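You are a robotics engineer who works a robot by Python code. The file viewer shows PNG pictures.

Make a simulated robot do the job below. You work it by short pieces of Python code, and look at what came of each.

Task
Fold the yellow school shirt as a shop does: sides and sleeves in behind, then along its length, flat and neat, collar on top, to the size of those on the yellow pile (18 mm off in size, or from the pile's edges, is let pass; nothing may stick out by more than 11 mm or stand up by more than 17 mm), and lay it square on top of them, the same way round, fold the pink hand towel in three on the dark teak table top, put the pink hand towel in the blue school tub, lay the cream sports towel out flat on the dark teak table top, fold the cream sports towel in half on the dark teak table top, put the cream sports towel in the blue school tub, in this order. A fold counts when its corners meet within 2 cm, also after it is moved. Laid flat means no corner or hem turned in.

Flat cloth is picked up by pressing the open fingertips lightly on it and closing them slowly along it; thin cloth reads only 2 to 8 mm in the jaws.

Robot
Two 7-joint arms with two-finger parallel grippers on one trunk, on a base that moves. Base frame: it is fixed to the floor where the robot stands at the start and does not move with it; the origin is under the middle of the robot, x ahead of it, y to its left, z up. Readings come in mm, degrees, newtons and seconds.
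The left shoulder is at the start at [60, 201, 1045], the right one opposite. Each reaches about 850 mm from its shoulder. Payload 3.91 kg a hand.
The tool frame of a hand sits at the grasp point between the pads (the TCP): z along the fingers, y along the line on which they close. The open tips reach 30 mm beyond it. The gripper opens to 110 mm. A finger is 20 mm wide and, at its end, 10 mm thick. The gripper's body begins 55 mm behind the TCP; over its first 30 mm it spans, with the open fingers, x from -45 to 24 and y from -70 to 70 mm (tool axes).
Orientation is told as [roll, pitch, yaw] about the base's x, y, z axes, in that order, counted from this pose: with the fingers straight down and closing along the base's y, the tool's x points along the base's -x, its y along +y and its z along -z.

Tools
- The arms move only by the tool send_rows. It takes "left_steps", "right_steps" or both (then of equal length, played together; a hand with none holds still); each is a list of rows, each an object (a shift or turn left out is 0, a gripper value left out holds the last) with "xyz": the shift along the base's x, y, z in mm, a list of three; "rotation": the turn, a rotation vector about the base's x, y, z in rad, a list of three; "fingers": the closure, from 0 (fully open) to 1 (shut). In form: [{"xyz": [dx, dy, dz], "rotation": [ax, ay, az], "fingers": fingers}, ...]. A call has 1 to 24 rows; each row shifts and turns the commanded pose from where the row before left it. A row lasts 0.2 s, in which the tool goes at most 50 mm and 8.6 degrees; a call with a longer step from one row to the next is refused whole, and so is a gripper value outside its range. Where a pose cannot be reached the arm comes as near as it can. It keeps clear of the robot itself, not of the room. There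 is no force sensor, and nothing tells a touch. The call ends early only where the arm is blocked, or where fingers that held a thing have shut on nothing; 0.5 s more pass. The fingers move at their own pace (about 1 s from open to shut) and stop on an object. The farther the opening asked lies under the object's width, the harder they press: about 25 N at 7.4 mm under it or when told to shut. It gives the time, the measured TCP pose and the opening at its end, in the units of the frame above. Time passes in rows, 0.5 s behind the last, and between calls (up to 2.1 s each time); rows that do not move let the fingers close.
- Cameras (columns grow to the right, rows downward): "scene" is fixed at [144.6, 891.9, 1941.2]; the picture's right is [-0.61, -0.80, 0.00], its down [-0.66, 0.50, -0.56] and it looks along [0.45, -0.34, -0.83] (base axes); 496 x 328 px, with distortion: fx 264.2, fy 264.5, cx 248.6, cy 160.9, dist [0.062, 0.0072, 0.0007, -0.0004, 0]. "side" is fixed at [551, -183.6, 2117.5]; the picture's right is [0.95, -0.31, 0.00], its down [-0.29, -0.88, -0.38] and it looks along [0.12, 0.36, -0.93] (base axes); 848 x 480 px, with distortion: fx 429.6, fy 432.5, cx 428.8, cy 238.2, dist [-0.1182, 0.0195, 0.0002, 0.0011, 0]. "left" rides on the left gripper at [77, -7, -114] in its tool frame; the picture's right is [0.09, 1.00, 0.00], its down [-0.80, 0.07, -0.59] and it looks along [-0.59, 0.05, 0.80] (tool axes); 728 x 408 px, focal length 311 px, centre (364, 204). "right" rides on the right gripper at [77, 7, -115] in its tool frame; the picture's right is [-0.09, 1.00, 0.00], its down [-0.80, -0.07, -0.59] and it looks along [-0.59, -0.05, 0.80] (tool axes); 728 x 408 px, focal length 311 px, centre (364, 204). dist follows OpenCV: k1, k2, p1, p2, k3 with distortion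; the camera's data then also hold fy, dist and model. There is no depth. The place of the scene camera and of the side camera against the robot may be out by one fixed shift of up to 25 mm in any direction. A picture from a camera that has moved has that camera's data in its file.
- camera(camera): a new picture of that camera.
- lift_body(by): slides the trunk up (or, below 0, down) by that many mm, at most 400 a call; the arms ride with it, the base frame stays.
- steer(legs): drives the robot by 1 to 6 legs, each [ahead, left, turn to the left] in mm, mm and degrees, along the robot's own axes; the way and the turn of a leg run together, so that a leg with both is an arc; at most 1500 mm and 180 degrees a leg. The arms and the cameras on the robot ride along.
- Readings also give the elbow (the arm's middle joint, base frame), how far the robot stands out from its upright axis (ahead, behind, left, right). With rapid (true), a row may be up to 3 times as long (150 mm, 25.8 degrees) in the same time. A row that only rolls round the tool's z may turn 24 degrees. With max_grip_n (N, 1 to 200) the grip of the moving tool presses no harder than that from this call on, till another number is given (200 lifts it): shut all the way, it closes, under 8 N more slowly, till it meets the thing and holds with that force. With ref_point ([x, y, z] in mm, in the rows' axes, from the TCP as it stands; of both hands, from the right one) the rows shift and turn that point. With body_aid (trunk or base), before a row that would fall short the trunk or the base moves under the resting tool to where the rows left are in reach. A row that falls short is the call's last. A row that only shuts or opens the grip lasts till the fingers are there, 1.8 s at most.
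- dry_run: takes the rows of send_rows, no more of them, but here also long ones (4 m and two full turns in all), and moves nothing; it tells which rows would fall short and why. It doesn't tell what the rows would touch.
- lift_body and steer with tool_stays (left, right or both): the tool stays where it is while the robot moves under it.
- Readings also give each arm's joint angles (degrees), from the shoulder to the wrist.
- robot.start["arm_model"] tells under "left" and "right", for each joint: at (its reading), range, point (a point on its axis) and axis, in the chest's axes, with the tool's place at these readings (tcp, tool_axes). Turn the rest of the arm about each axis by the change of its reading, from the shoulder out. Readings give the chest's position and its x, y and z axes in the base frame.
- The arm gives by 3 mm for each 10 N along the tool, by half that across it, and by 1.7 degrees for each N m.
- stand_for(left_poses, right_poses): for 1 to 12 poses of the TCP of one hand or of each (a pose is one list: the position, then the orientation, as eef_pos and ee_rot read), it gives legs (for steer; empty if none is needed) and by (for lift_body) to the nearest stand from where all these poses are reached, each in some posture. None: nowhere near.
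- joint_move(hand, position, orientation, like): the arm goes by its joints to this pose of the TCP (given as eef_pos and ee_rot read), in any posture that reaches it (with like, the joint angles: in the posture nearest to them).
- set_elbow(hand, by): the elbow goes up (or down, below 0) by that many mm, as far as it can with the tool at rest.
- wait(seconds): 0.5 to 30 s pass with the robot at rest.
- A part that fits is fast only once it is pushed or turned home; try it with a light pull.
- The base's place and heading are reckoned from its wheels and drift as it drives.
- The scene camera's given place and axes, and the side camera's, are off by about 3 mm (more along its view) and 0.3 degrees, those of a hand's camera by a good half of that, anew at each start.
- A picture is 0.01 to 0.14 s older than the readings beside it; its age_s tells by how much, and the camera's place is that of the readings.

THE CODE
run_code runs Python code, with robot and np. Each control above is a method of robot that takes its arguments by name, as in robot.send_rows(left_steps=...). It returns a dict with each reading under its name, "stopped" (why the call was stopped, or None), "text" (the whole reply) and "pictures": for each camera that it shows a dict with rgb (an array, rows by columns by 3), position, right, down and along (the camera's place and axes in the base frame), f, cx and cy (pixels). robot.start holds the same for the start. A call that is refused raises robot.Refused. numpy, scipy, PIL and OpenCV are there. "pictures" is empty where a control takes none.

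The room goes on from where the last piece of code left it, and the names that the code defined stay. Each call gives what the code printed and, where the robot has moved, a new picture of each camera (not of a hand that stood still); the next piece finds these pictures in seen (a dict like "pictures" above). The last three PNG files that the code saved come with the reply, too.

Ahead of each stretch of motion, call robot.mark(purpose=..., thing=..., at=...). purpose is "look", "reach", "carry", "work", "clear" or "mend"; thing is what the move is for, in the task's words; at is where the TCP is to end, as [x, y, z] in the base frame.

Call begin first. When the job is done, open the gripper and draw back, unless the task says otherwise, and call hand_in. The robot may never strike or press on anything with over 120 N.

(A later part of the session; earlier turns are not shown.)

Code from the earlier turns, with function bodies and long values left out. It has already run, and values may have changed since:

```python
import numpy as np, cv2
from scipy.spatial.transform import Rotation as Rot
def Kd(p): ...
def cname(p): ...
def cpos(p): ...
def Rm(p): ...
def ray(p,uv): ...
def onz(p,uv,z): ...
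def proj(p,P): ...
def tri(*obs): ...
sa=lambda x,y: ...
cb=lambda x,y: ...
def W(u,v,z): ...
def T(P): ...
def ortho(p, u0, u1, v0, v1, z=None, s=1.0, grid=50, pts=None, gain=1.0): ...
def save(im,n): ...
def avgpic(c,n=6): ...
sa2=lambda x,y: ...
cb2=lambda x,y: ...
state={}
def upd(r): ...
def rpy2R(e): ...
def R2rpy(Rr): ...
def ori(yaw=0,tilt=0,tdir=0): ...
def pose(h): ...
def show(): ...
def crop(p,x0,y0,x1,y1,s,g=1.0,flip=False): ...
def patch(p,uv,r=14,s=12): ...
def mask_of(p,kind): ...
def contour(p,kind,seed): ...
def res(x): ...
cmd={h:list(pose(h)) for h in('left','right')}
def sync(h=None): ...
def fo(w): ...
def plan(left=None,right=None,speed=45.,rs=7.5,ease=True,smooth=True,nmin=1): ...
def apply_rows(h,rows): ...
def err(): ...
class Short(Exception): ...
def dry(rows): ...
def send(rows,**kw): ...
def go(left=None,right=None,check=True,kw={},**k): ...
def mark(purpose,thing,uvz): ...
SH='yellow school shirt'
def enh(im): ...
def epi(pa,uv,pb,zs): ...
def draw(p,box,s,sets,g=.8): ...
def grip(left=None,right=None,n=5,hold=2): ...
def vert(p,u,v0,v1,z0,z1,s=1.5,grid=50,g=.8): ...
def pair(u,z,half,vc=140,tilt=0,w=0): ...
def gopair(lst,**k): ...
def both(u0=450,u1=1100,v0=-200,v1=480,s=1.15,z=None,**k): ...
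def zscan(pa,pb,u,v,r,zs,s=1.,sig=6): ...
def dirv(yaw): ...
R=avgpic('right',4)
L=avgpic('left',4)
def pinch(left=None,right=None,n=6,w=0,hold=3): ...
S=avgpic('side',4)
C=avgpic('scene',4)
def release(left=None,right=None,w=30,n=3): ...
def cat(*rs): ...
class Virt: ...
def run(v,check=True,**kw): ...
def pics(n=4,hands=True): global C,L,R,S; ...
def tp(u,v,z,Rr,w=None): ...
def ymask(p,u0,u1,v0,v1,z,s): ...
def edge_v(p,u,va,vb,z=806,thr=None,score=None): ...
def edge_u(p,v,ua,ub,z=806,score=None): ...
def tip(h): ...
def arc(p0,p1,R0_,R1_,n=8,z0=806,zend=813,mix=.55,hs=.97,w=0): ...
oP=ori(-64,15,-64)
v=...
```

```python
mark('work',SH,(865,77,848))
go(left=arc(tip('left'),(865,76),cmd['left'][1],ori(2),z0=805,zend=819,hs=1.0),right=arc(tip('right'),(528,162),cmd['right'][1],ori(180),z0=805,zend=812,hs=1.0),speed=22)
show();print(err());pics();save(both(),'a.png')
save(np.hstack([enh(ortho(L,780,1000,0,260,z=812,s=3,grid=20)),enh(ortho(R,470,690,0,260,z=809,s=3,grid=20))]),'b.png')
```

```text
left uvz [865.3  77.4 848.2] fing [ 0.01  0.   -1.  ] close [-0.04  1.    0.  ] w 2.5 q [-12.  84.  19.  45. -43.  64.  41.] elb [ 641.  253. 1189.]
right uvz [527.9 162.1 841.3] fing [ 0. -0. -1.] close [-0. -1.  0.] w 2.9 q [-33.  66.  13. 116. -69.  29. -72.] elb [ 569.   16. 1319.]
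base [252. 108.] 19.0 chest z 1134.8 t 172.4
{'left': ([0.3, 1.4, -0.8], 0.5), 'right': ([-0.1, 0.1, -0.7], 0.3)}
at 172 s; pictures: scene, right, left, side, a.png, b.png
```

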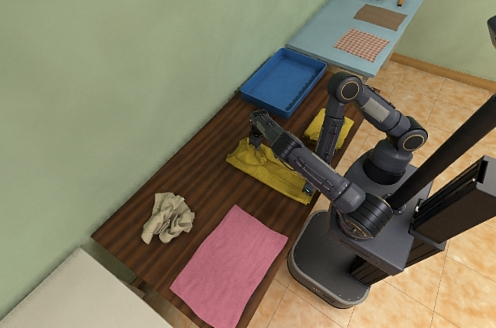

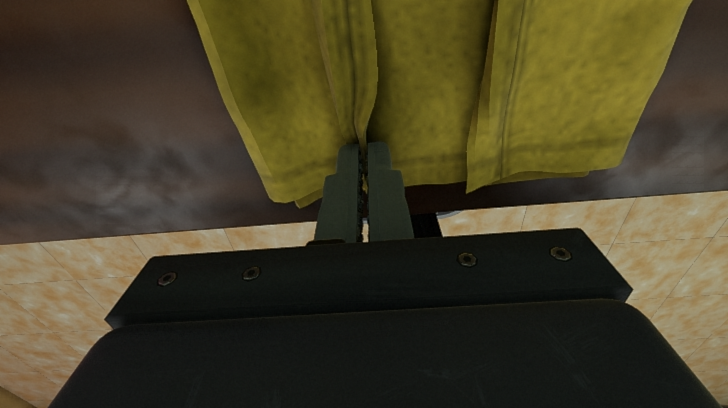

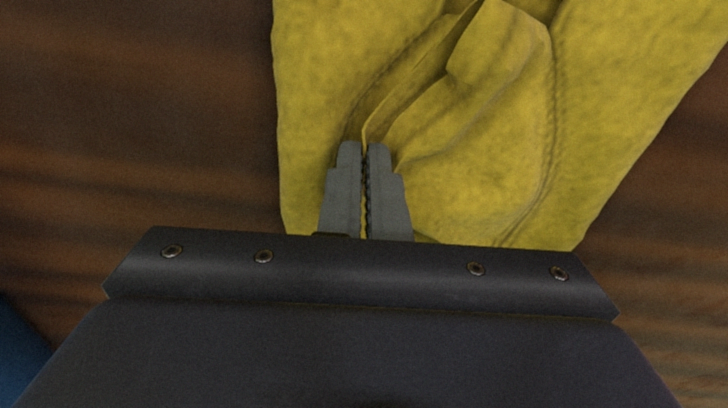

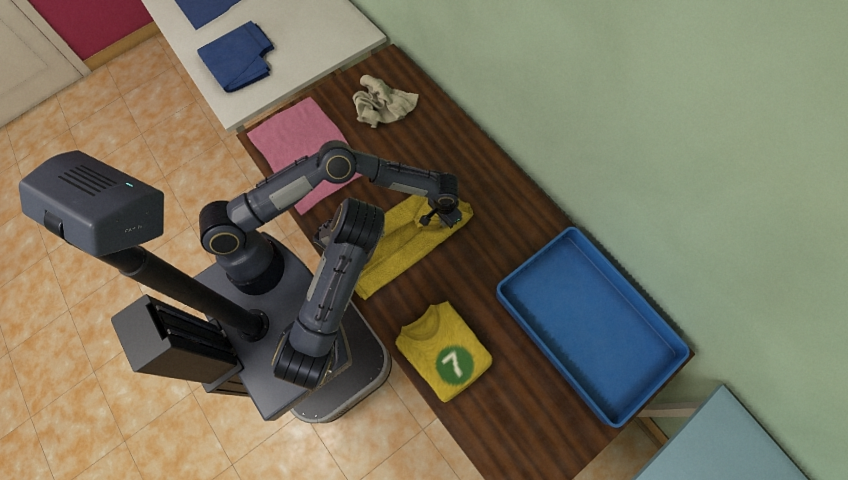

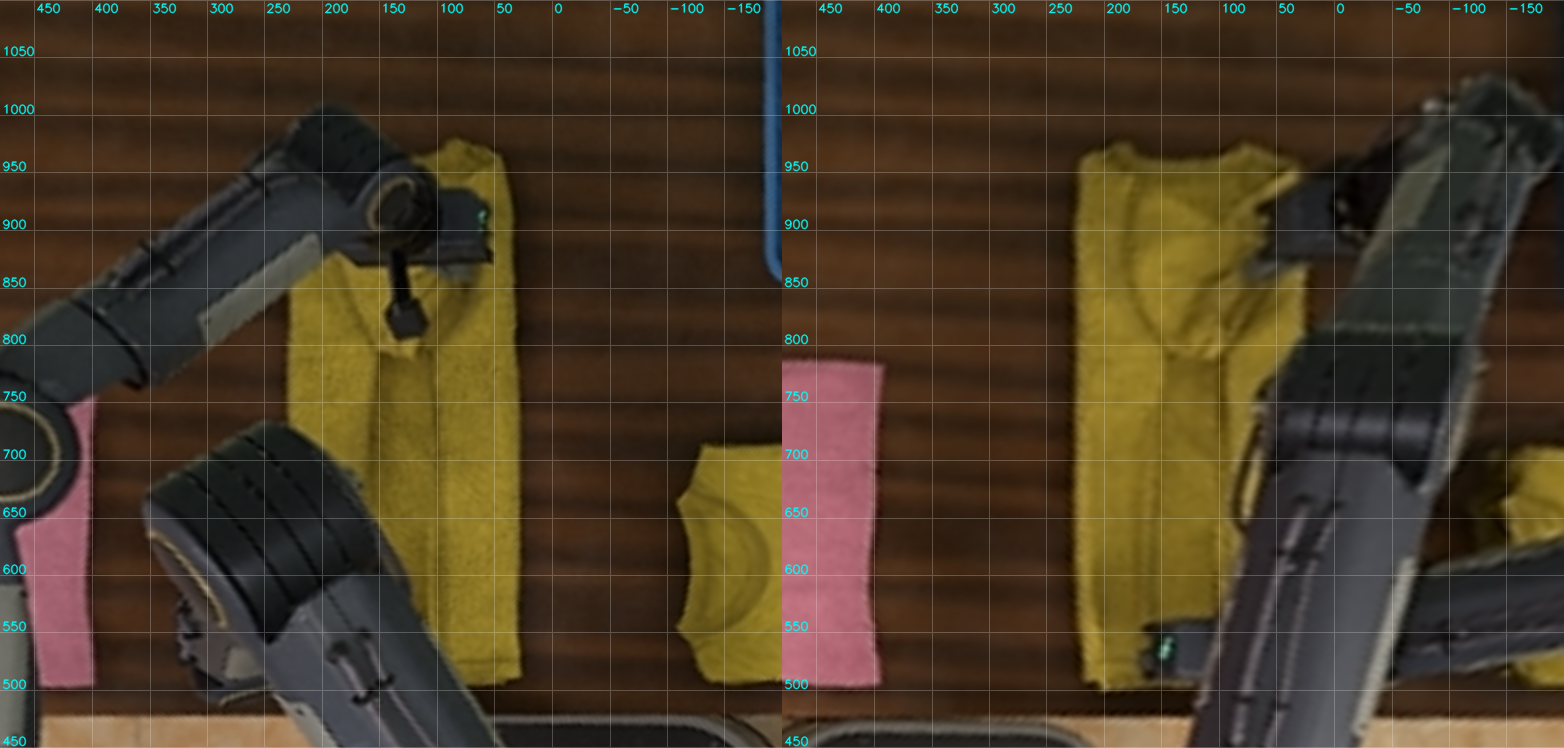

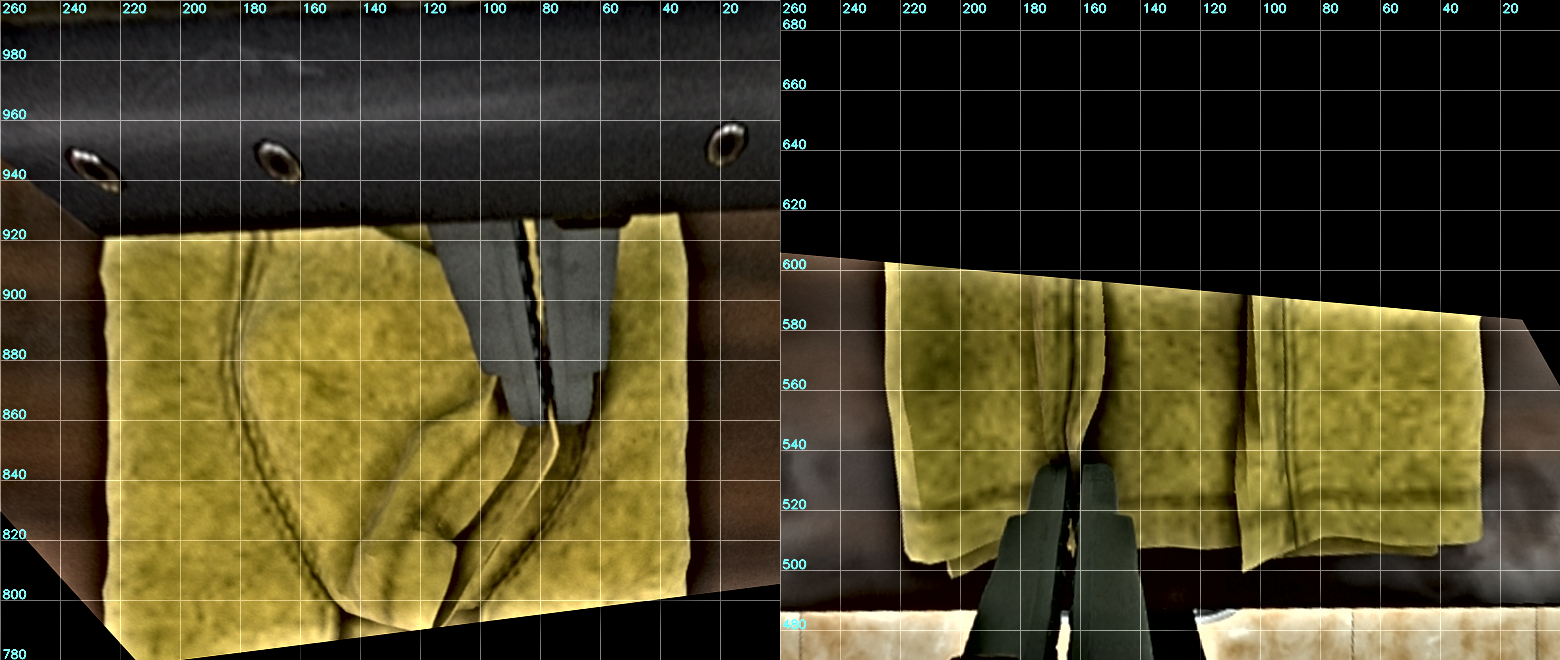

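```python
mark('clear',SH,(865,60,900))
with Virt() as v:
    v.add(plan(left=[((865,74,844),None,0)],right=[((528,162,841),None,0)],speed=10))
    v.add(release(left=(0,-11,0),right=(0,-11,1),w=24,n=4))
    v.add(plan(left=[((865,58,885),None,24)],right=[((530,146,885),None,24)],speed=30))
run(v)
mark('reach',SH,(890,30,960))
go(left=[((868,140,940),ori(-20),40),((890,240,960),ori(-60,8,0),60)],right=[((600,70,930),ori(150),40),((880,15,960),ori(60,8,0),60)],speed=45);show();print(err());pics()
save(both(),'a.png')
save(np.hstack([enh(ortho(L,740,1010,0,260,z=812,s=3,grid=20)),enh(ortho(R,740,1010,0,260,z=812,s=3,grid=20))]),'b.png')
```

```text
left uvz [890.5 242.4 959.3] fing [ 0.14  0.   -0.99] close [0.86 0.5  0.12] w 59.5 q [  7.  62.  29.  64. -54.  63. -26.] elb [ 609.  396. 1272.]
right uvz [880.3  14.9 958.9] fing [ 0.14 -0.   -0.99] close [-0.86  0.5  -0.12] w 58.8 q [-12.  61.   1.  64. -27.  55. -34.] elb [ 597.  -96. 1311.]
base [252. 108.] 19.0 chest z 1135.0 t 178.8
{'left': ([0.5, 2.4, -0.7], 0.2), 'right': ([0.3, -0.1, -1.1], 0.2)}
at 179 s; pictures: scene, right, left, side, a.png, b.png
```

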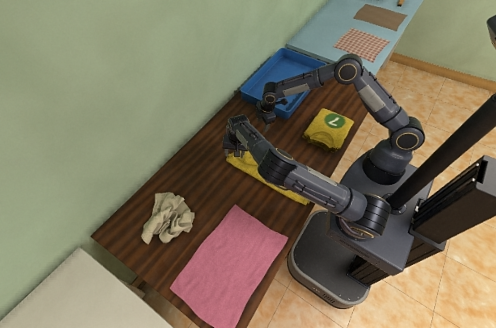

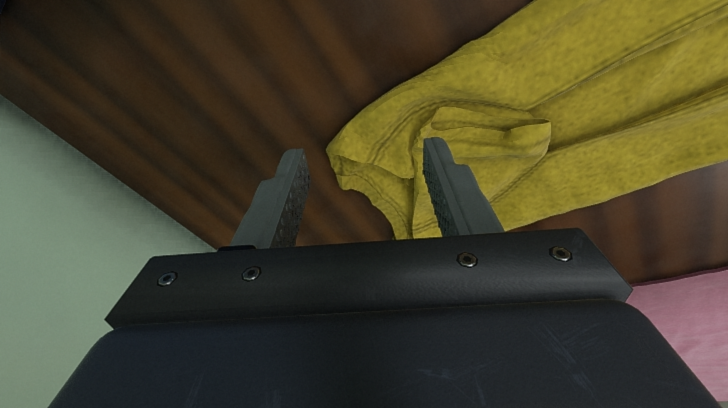

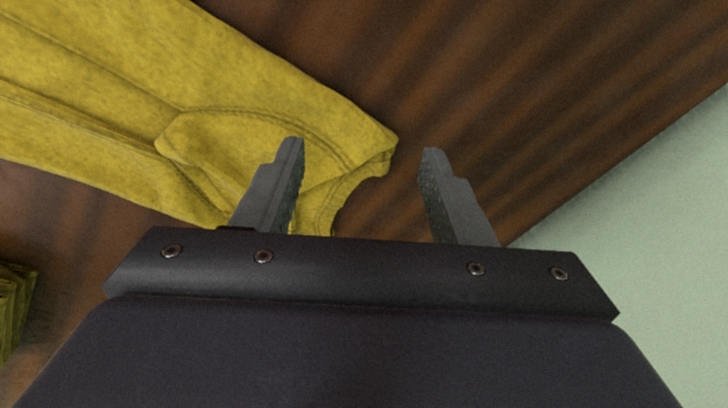

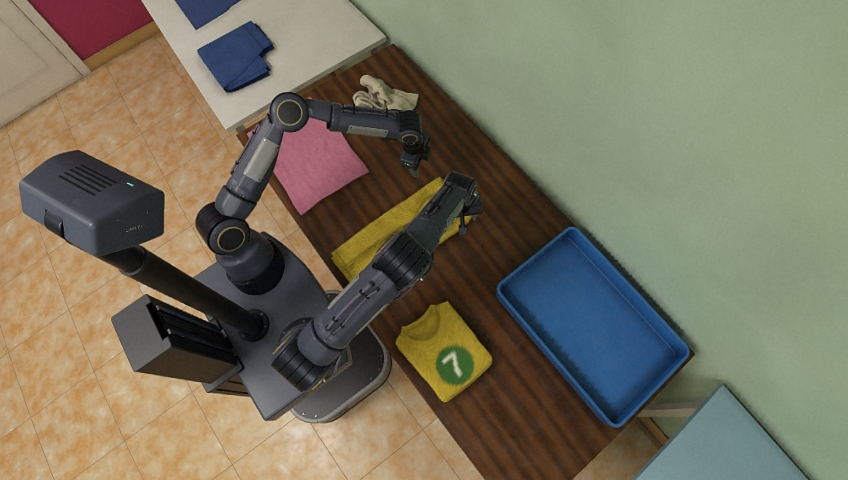

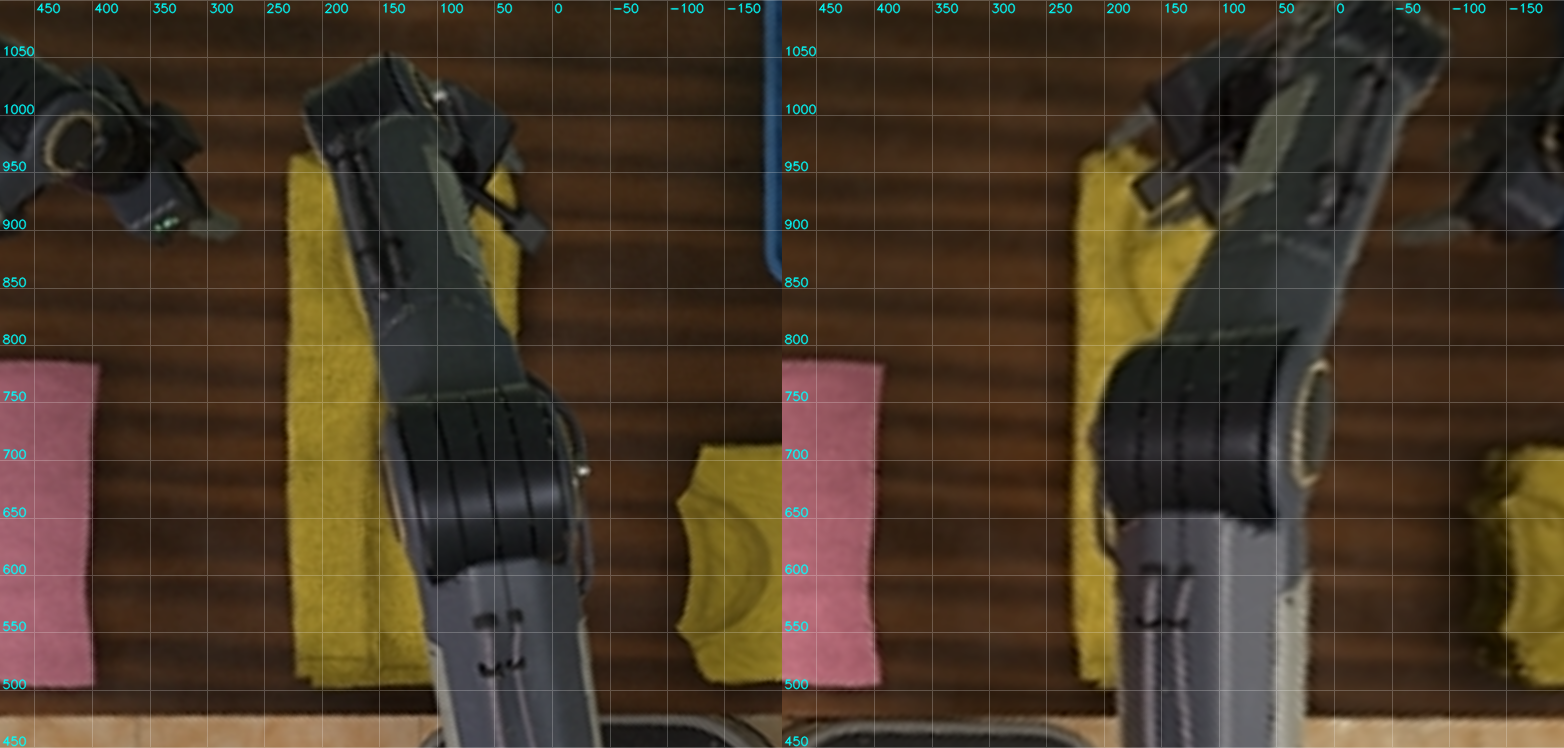

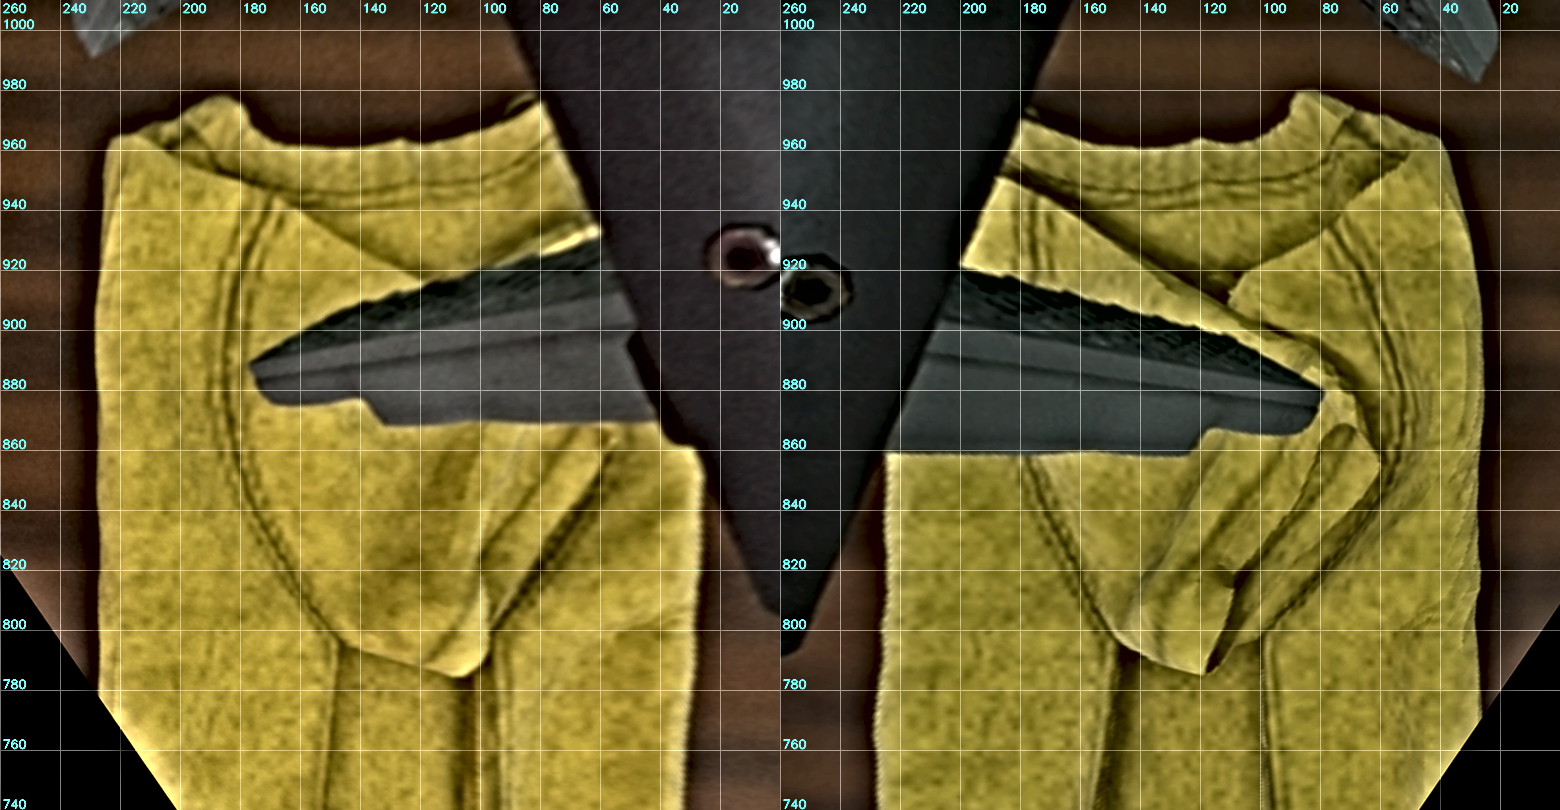

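```python
def drive(du=0,dv=0,**kw):
    before={h:pose(h) for h in cmd}
    hd=np.radians(state['robot x, y, heading'][2]); d=Rot.from_euler('z',-hd).apply(W(du,dv,0))
    r=upd(robot.steer(legs=[[float(d[0]),float(d[1]),0.]],**kw))
    for h in cmd:
        p,Rr=pose(h); cmd[h][0]=cmd[h][0]+p-before[h][0]; cmd[h][1]=Rr@before[h][1].T@cmd[h][1]
    return r
mark('reach',SH,(953,52,833))
drive(52,0);show()
go(left=[((953,207,900),ori(-90),42)],right=[((956,53,900),ori(90),42)],speed=30);show();print(err());pics()
save(np.hstack([enh(ortho(L,860,1010,100,260,z=808,s=4.5,grid=20)),enh(ortho(R,860,1010,0,160,z=808,s=4.5,grid=20))]),'b.png')
```

```text
left uvz [941.5 240.6 959.3] fing [ 0.14 -0.   -0.99] close [0.86 0.5  0.12] w 59.5 q [  7.  62.  29.  64. -54.  63. -26.] elb [ 661.  395. 1272.]
right uvz [930.8  13.7 958.9] fing [ 0.14 -0.   -0.99] close [-0.86  0.5  -0.12] w 58.8 q [-12.  61.   1.  64. -27.  54. -34.] elb [ 648.  -98. 1311.]
base [303. 108.] 18.6 chest z 1135.0 t 180.3
left uvz [953.4 209.5 899.1] fing [-0. -0. -1.] close [ 1.    0.01 -0.  ] w 43.6 q [  4.  76.  31.  48. -54.  72. -60.] elb [ 691.  356. 1203.]
right uvz [956.2  53.2 898. ] fing [ 0. -0. -1.] close [-1. -0.  0.] w 40.8 q [-10.  79.   8.  39. -30.  69. -66.] elb [ 686.  -65. 1216.]
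base [303. 108.] 18.6 chest z 1135.0 t 182.0
{'left': ([0.4, 2.5, -0.9], 0.3), 'right': ([0.2, 0.2, -2.0], 0.2)}
at 182 s; pictures: scene, right, left, side, b.png
```

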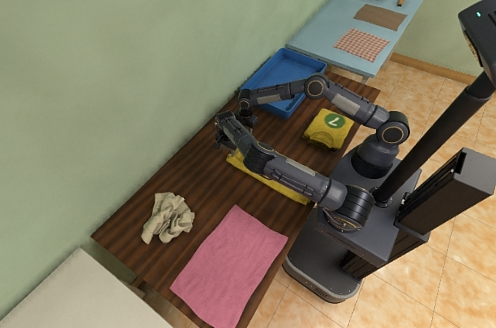

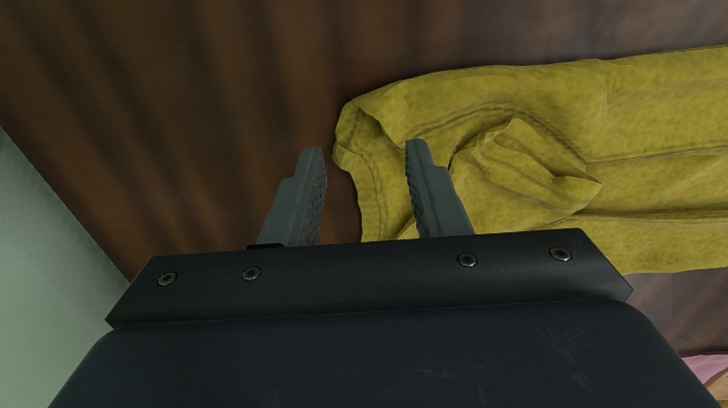

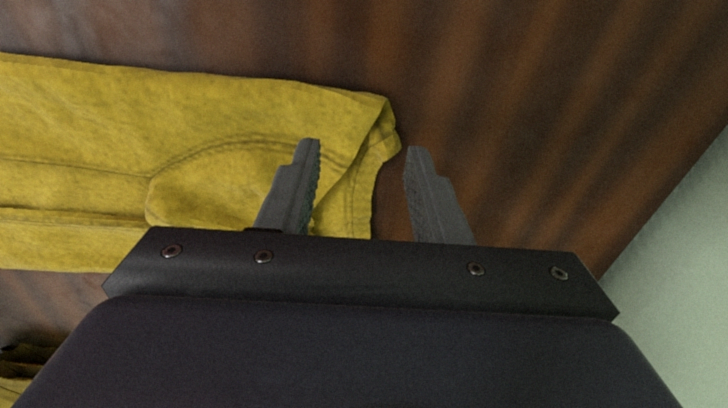

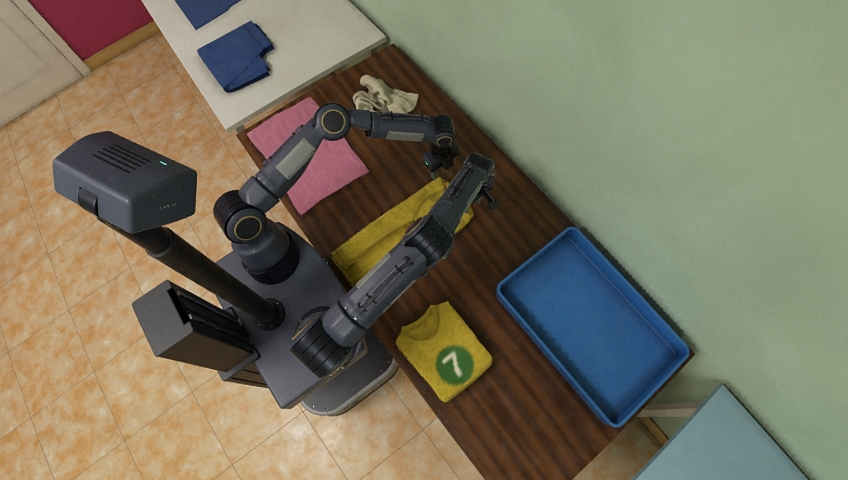

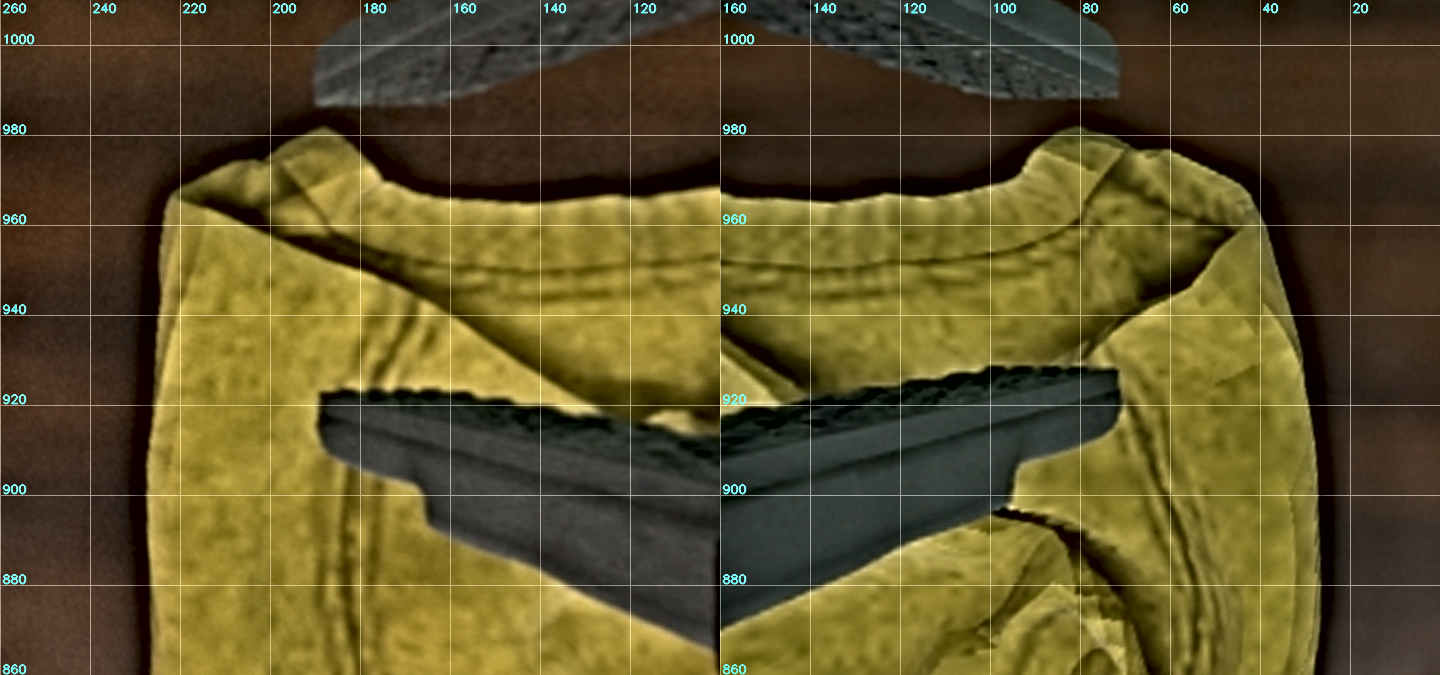

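```python
sync()
oL=ori(-90,4,180);oR=ori(90,4,180)
go(left=[tp(957,209,803.8,oL,44)],right=[tp(958,53,803.8,oR,46)],speed=22);print(err());show()
```

```text
{'left': ([-0.4, 0.3, 0.7], 0.2), 'right': ([0.1, -0.3, 1.1], 0.2)}
left uvz [958.7 209.3 834.4] fing [-0.07 -0.   -1.  ] close [ 1.   -0.   -0.07] w 43.6 q [  3.  87.  30.  35. -53.  74. -66.] elb [ 701.  330. 1147.]
right uvz [960.2  52.7 834.8] fing [-0.07 -0.   -1.  ] close [-1.   -0.    0.07] w 45.9 q [ -9.  92.   8.  23. -28.  74. -71.] elb [ 693.  -46. 1144.]
base [303. 108.] 18.6 chest z 1135.1 t 183.2
at 183 s; pictures: scene, right, left, side
```

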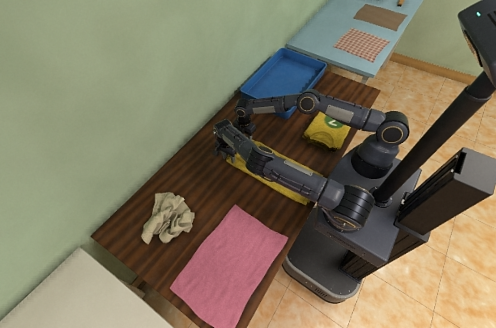

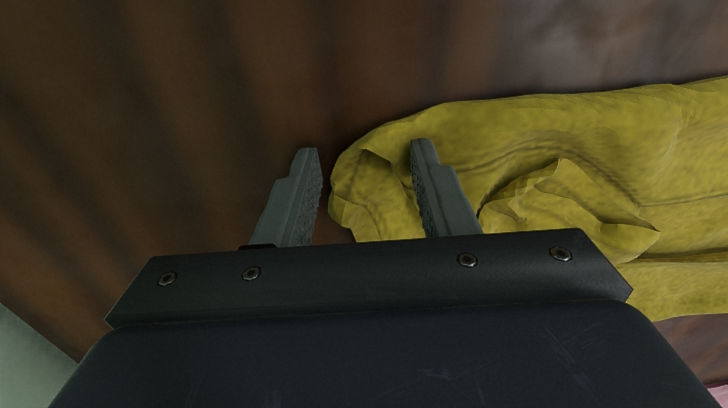

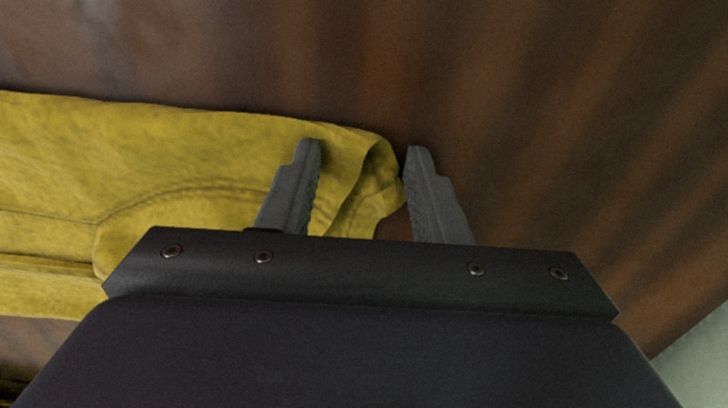

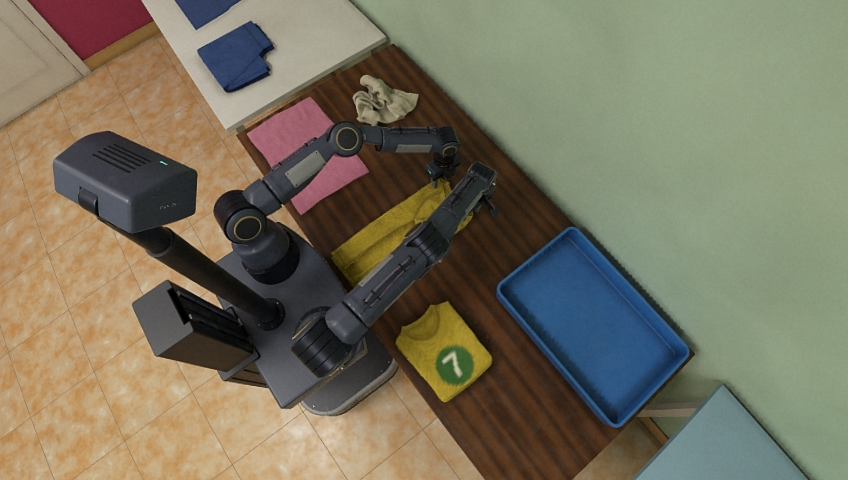

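```python
pinch(left=(-17,0,.3),right=(-18,0,.3),n=8);show();print(err());pics()
save(np.hstack([enh(ortho(L,860,1010,100,260,z=808,s=4.5,grid=20)),enh(ortho(R,860,1010,0,160,z=808,s=4.5,grid=20))]),'b.png')
print(tip('left'),tip('right'),[edge_u(S,v,485,530) for v in(200,170)],[edge_u(C,v,485,530) for v in(200,170)])
```

```text
left uvz [942.  209.1 835. ] fing [-0.07 -0.   -1.  ] close [ 1.    0.   -0.07] w 4.8 q [  5.  83.  29.  43. -53.  71. -63.] elb [ 699.  344. 1162.]
right uvz [942.9  52.7 835.3] fing [-0.07 -0.   -1.  ] close [-1.   -0.    0.07] w 6.2 q [ -9.  86.   8.  35. -29.  69. -68.] elb [ 693.  -59. 1172.]
base [303. 108.] 18.6 chest z 1135.0 t 186.0
{'left': ([-0.1, 0.1, 1.0], 0.0), 'right': ([0.8, -0.3, 1.3], 0.1)}
[940.00711076 209.00393461 804.09306012] [939.98728787  52.99874407 804.113084  ] [504.5, 505.2] [504.5, 485.0]
at 186 s; pictures: scene, right, left, side, b.png
```

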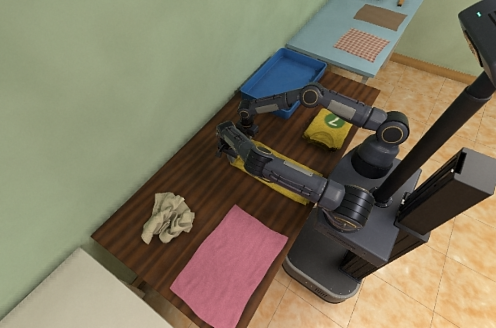

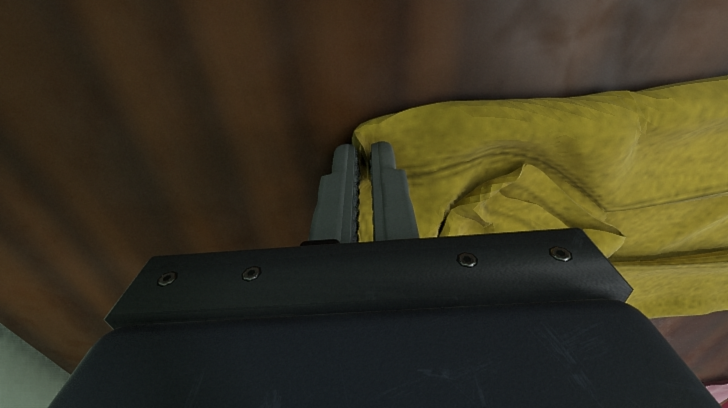

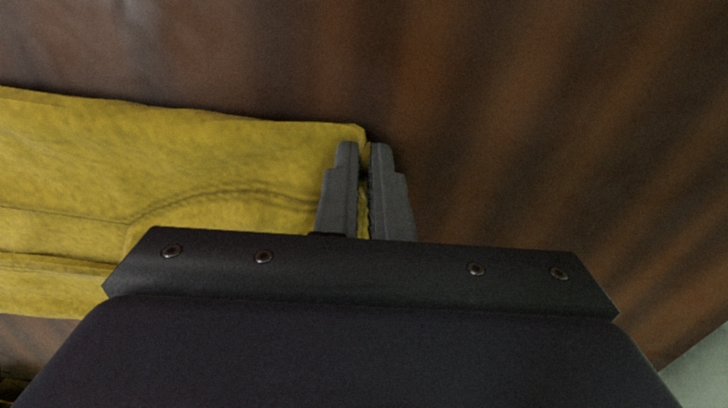

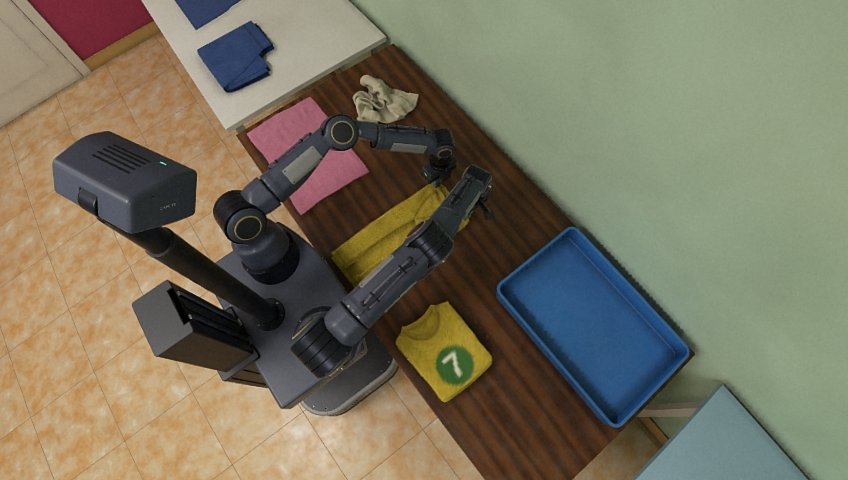

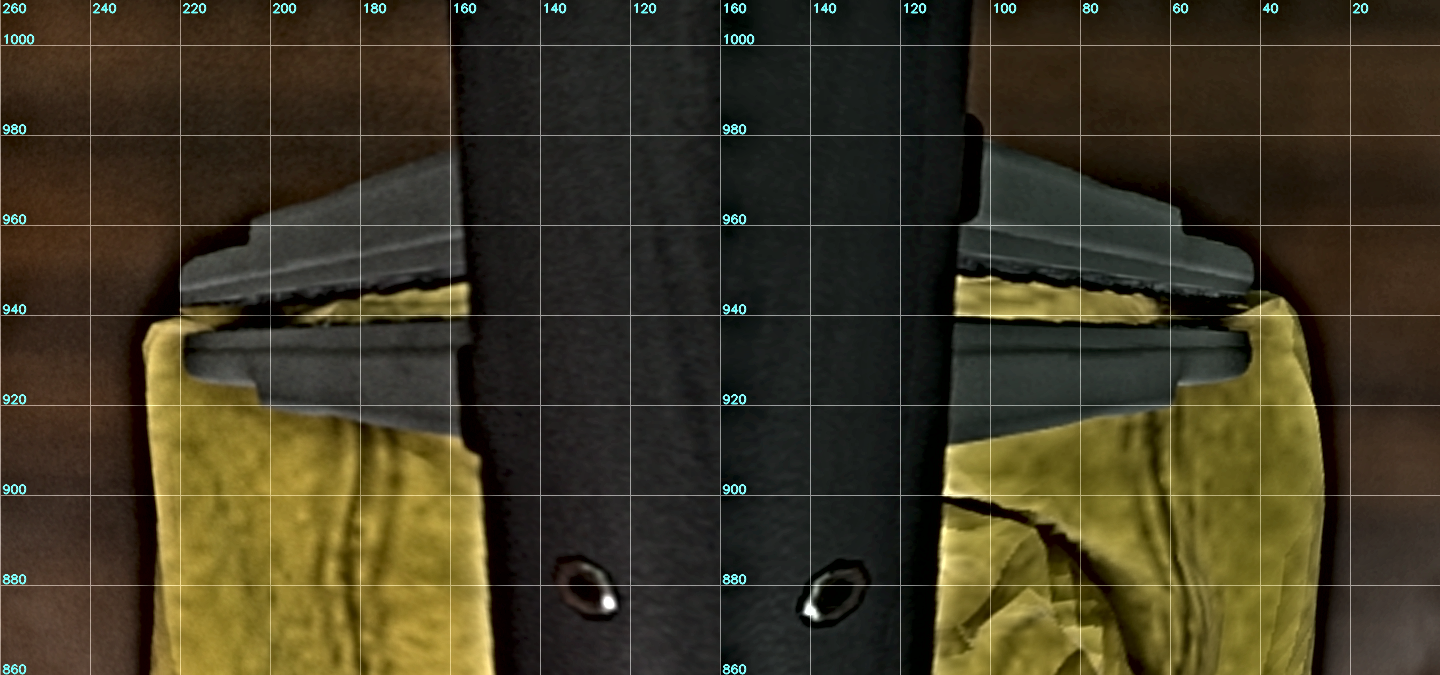

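```python
def hp(u,z,vc,half=78,tilt=0,w=0,td=0):
    return tp(u,vc+half,z,ori(-90,tilt,td),w),tp(u,vc-half,z,ori(90,tilt,td),w)
mark('work',SH,(524,50,848))
gopair([hp(930,840,131,tilt=3,td=180),hp(880,915,131),hp(790,992,130.5)],speed=30)
drive(-112,0);show();print(err());pics();save(both(),'a.png')
```

```text
left uvz [ 677.   209.2 1022.5] fing [-0.  0. -1.] close [1. 0. 0.] w 4.5 q [ 10.  44.  38.  94. -49.  67. -41.] elb [ 485.  426. 1349.]
right uvz [ 677.8   52.6 1022.9] fing [-0.  0. -1.] close [-1. -0.  0.] w 3.6 q [-17.  43.   8.  89. -28.  59. -51.] elb [ 469. -119. 1389.]
base [187. 109.] 18.7 chest z 1134.7 t 190.4
{'left': ([0.1, 0.3, 0.5], 0.1), 'right': ([0.4, 0.2, 1.0], 0.2)}
at 196 s; pictures: scene, right, left, side, a.png
```

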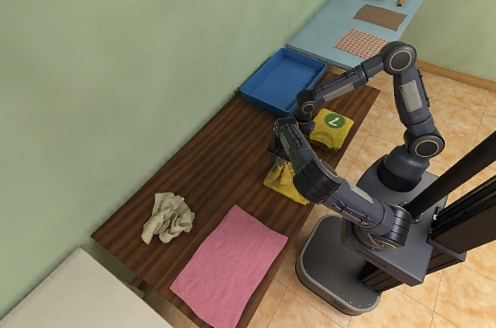

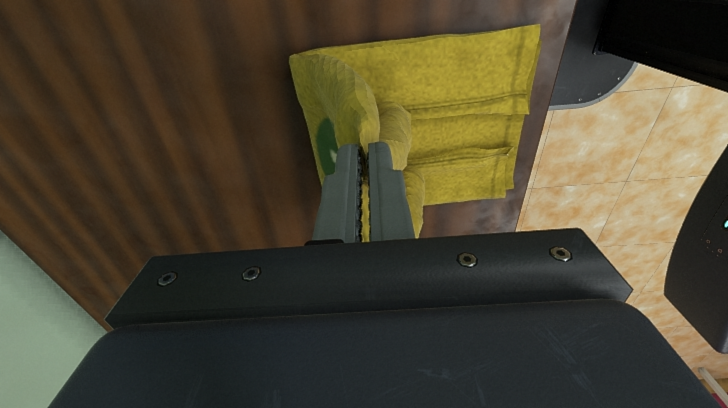

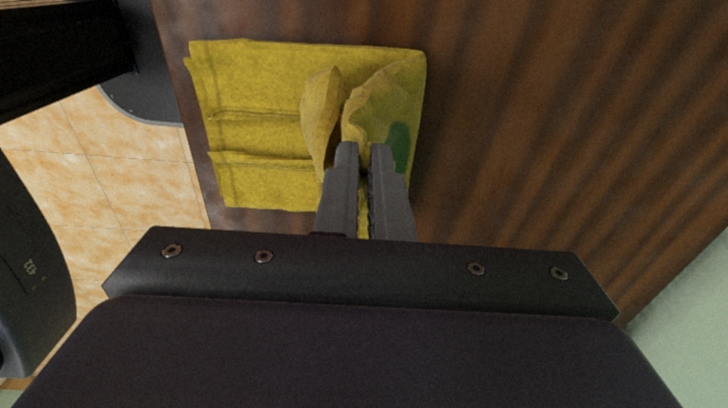

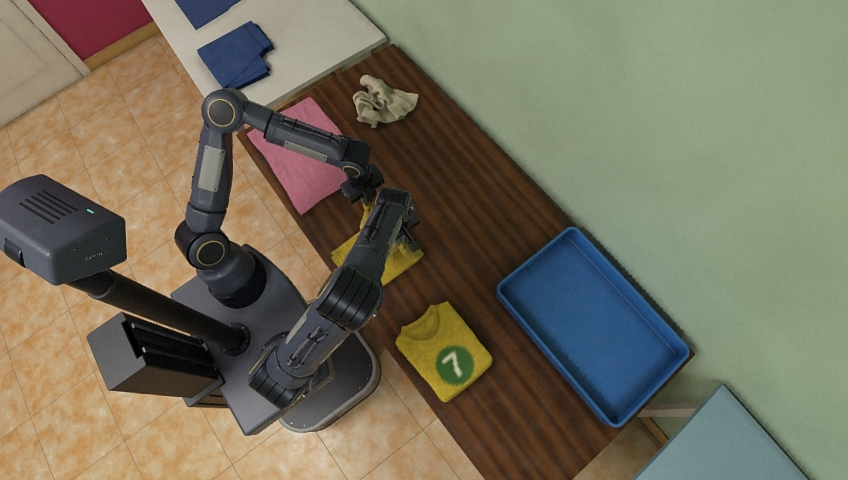

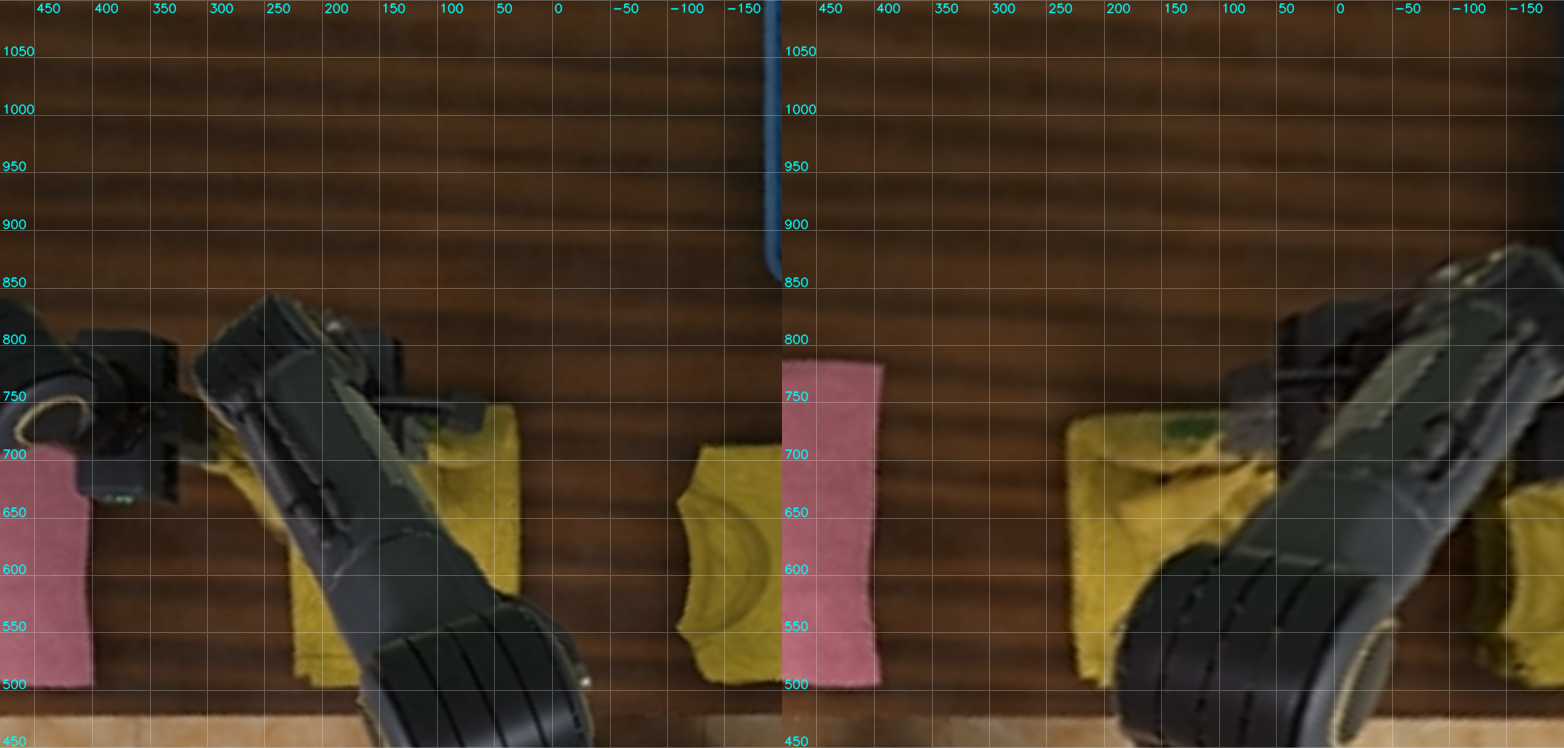

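```python
R=avgpic('right',8);L=avgpic('left',8)
save(np.hstack([enh(crop(L,270,30,440,240,4.5,.8)),enh(crop(R,280,30,450,240,4.5,.8))]),'b.png')
save(np.hstack([enh(crop(S,325,185,435,295,7,.8)),enh(crop(C,255,145,325,215,11,.8))]),'a.png')
for q in [(335,65),(302,100),(322,180)]: print(q,[T(onz(L,q,z))[:2].round().tolist() for z in (820,860,900,940,970)])
for q in [(410,110),(424,185),(385,107),(400,168)]: print(q,[T(onz(R,q,z))[:2].round().tolist() for z in (820,860,900,940,970)])
```

```text
(335, 65) [[649.0, 214.0], [651.0, 223.0], [654.0, 232.0], [657.0, 241.0], [659.0, 248.0]]
(302, 100) [[616.0, 178.0], [623.0, 192.0], [630.0, 205.0], [637.0, 219.0], [642.0, 229.0]]
(322, 180) [[638.0, 84.0], [642.0, 110.0], [646.0, 135.0], [650.0, 161.0], [653.0, 180.0]]
(410, 110) [[633.0, 92.0], [638.0, 77.0], [643.0, 62.0], [648.0, 48.0], [651.0, 36.0]]
(424, 185) [[615.0, 187.0], [623.0, 160.0], [630.0, 133.0], [637.0, 106.0], [642.0, 86.0]]
(385, 107) [[658.0, 87.0], [660.0, 73.0], [662.0, 59.0], [664.0, 44.0], [665.0, 34.0]]
(400, 168) [[644.0, 160.0], [648.0, 137.0], [651.0, 113.0], [655.0, 90.0], [657.0, 72.0]]
at 196 s; pictures: b.png, a.png
```

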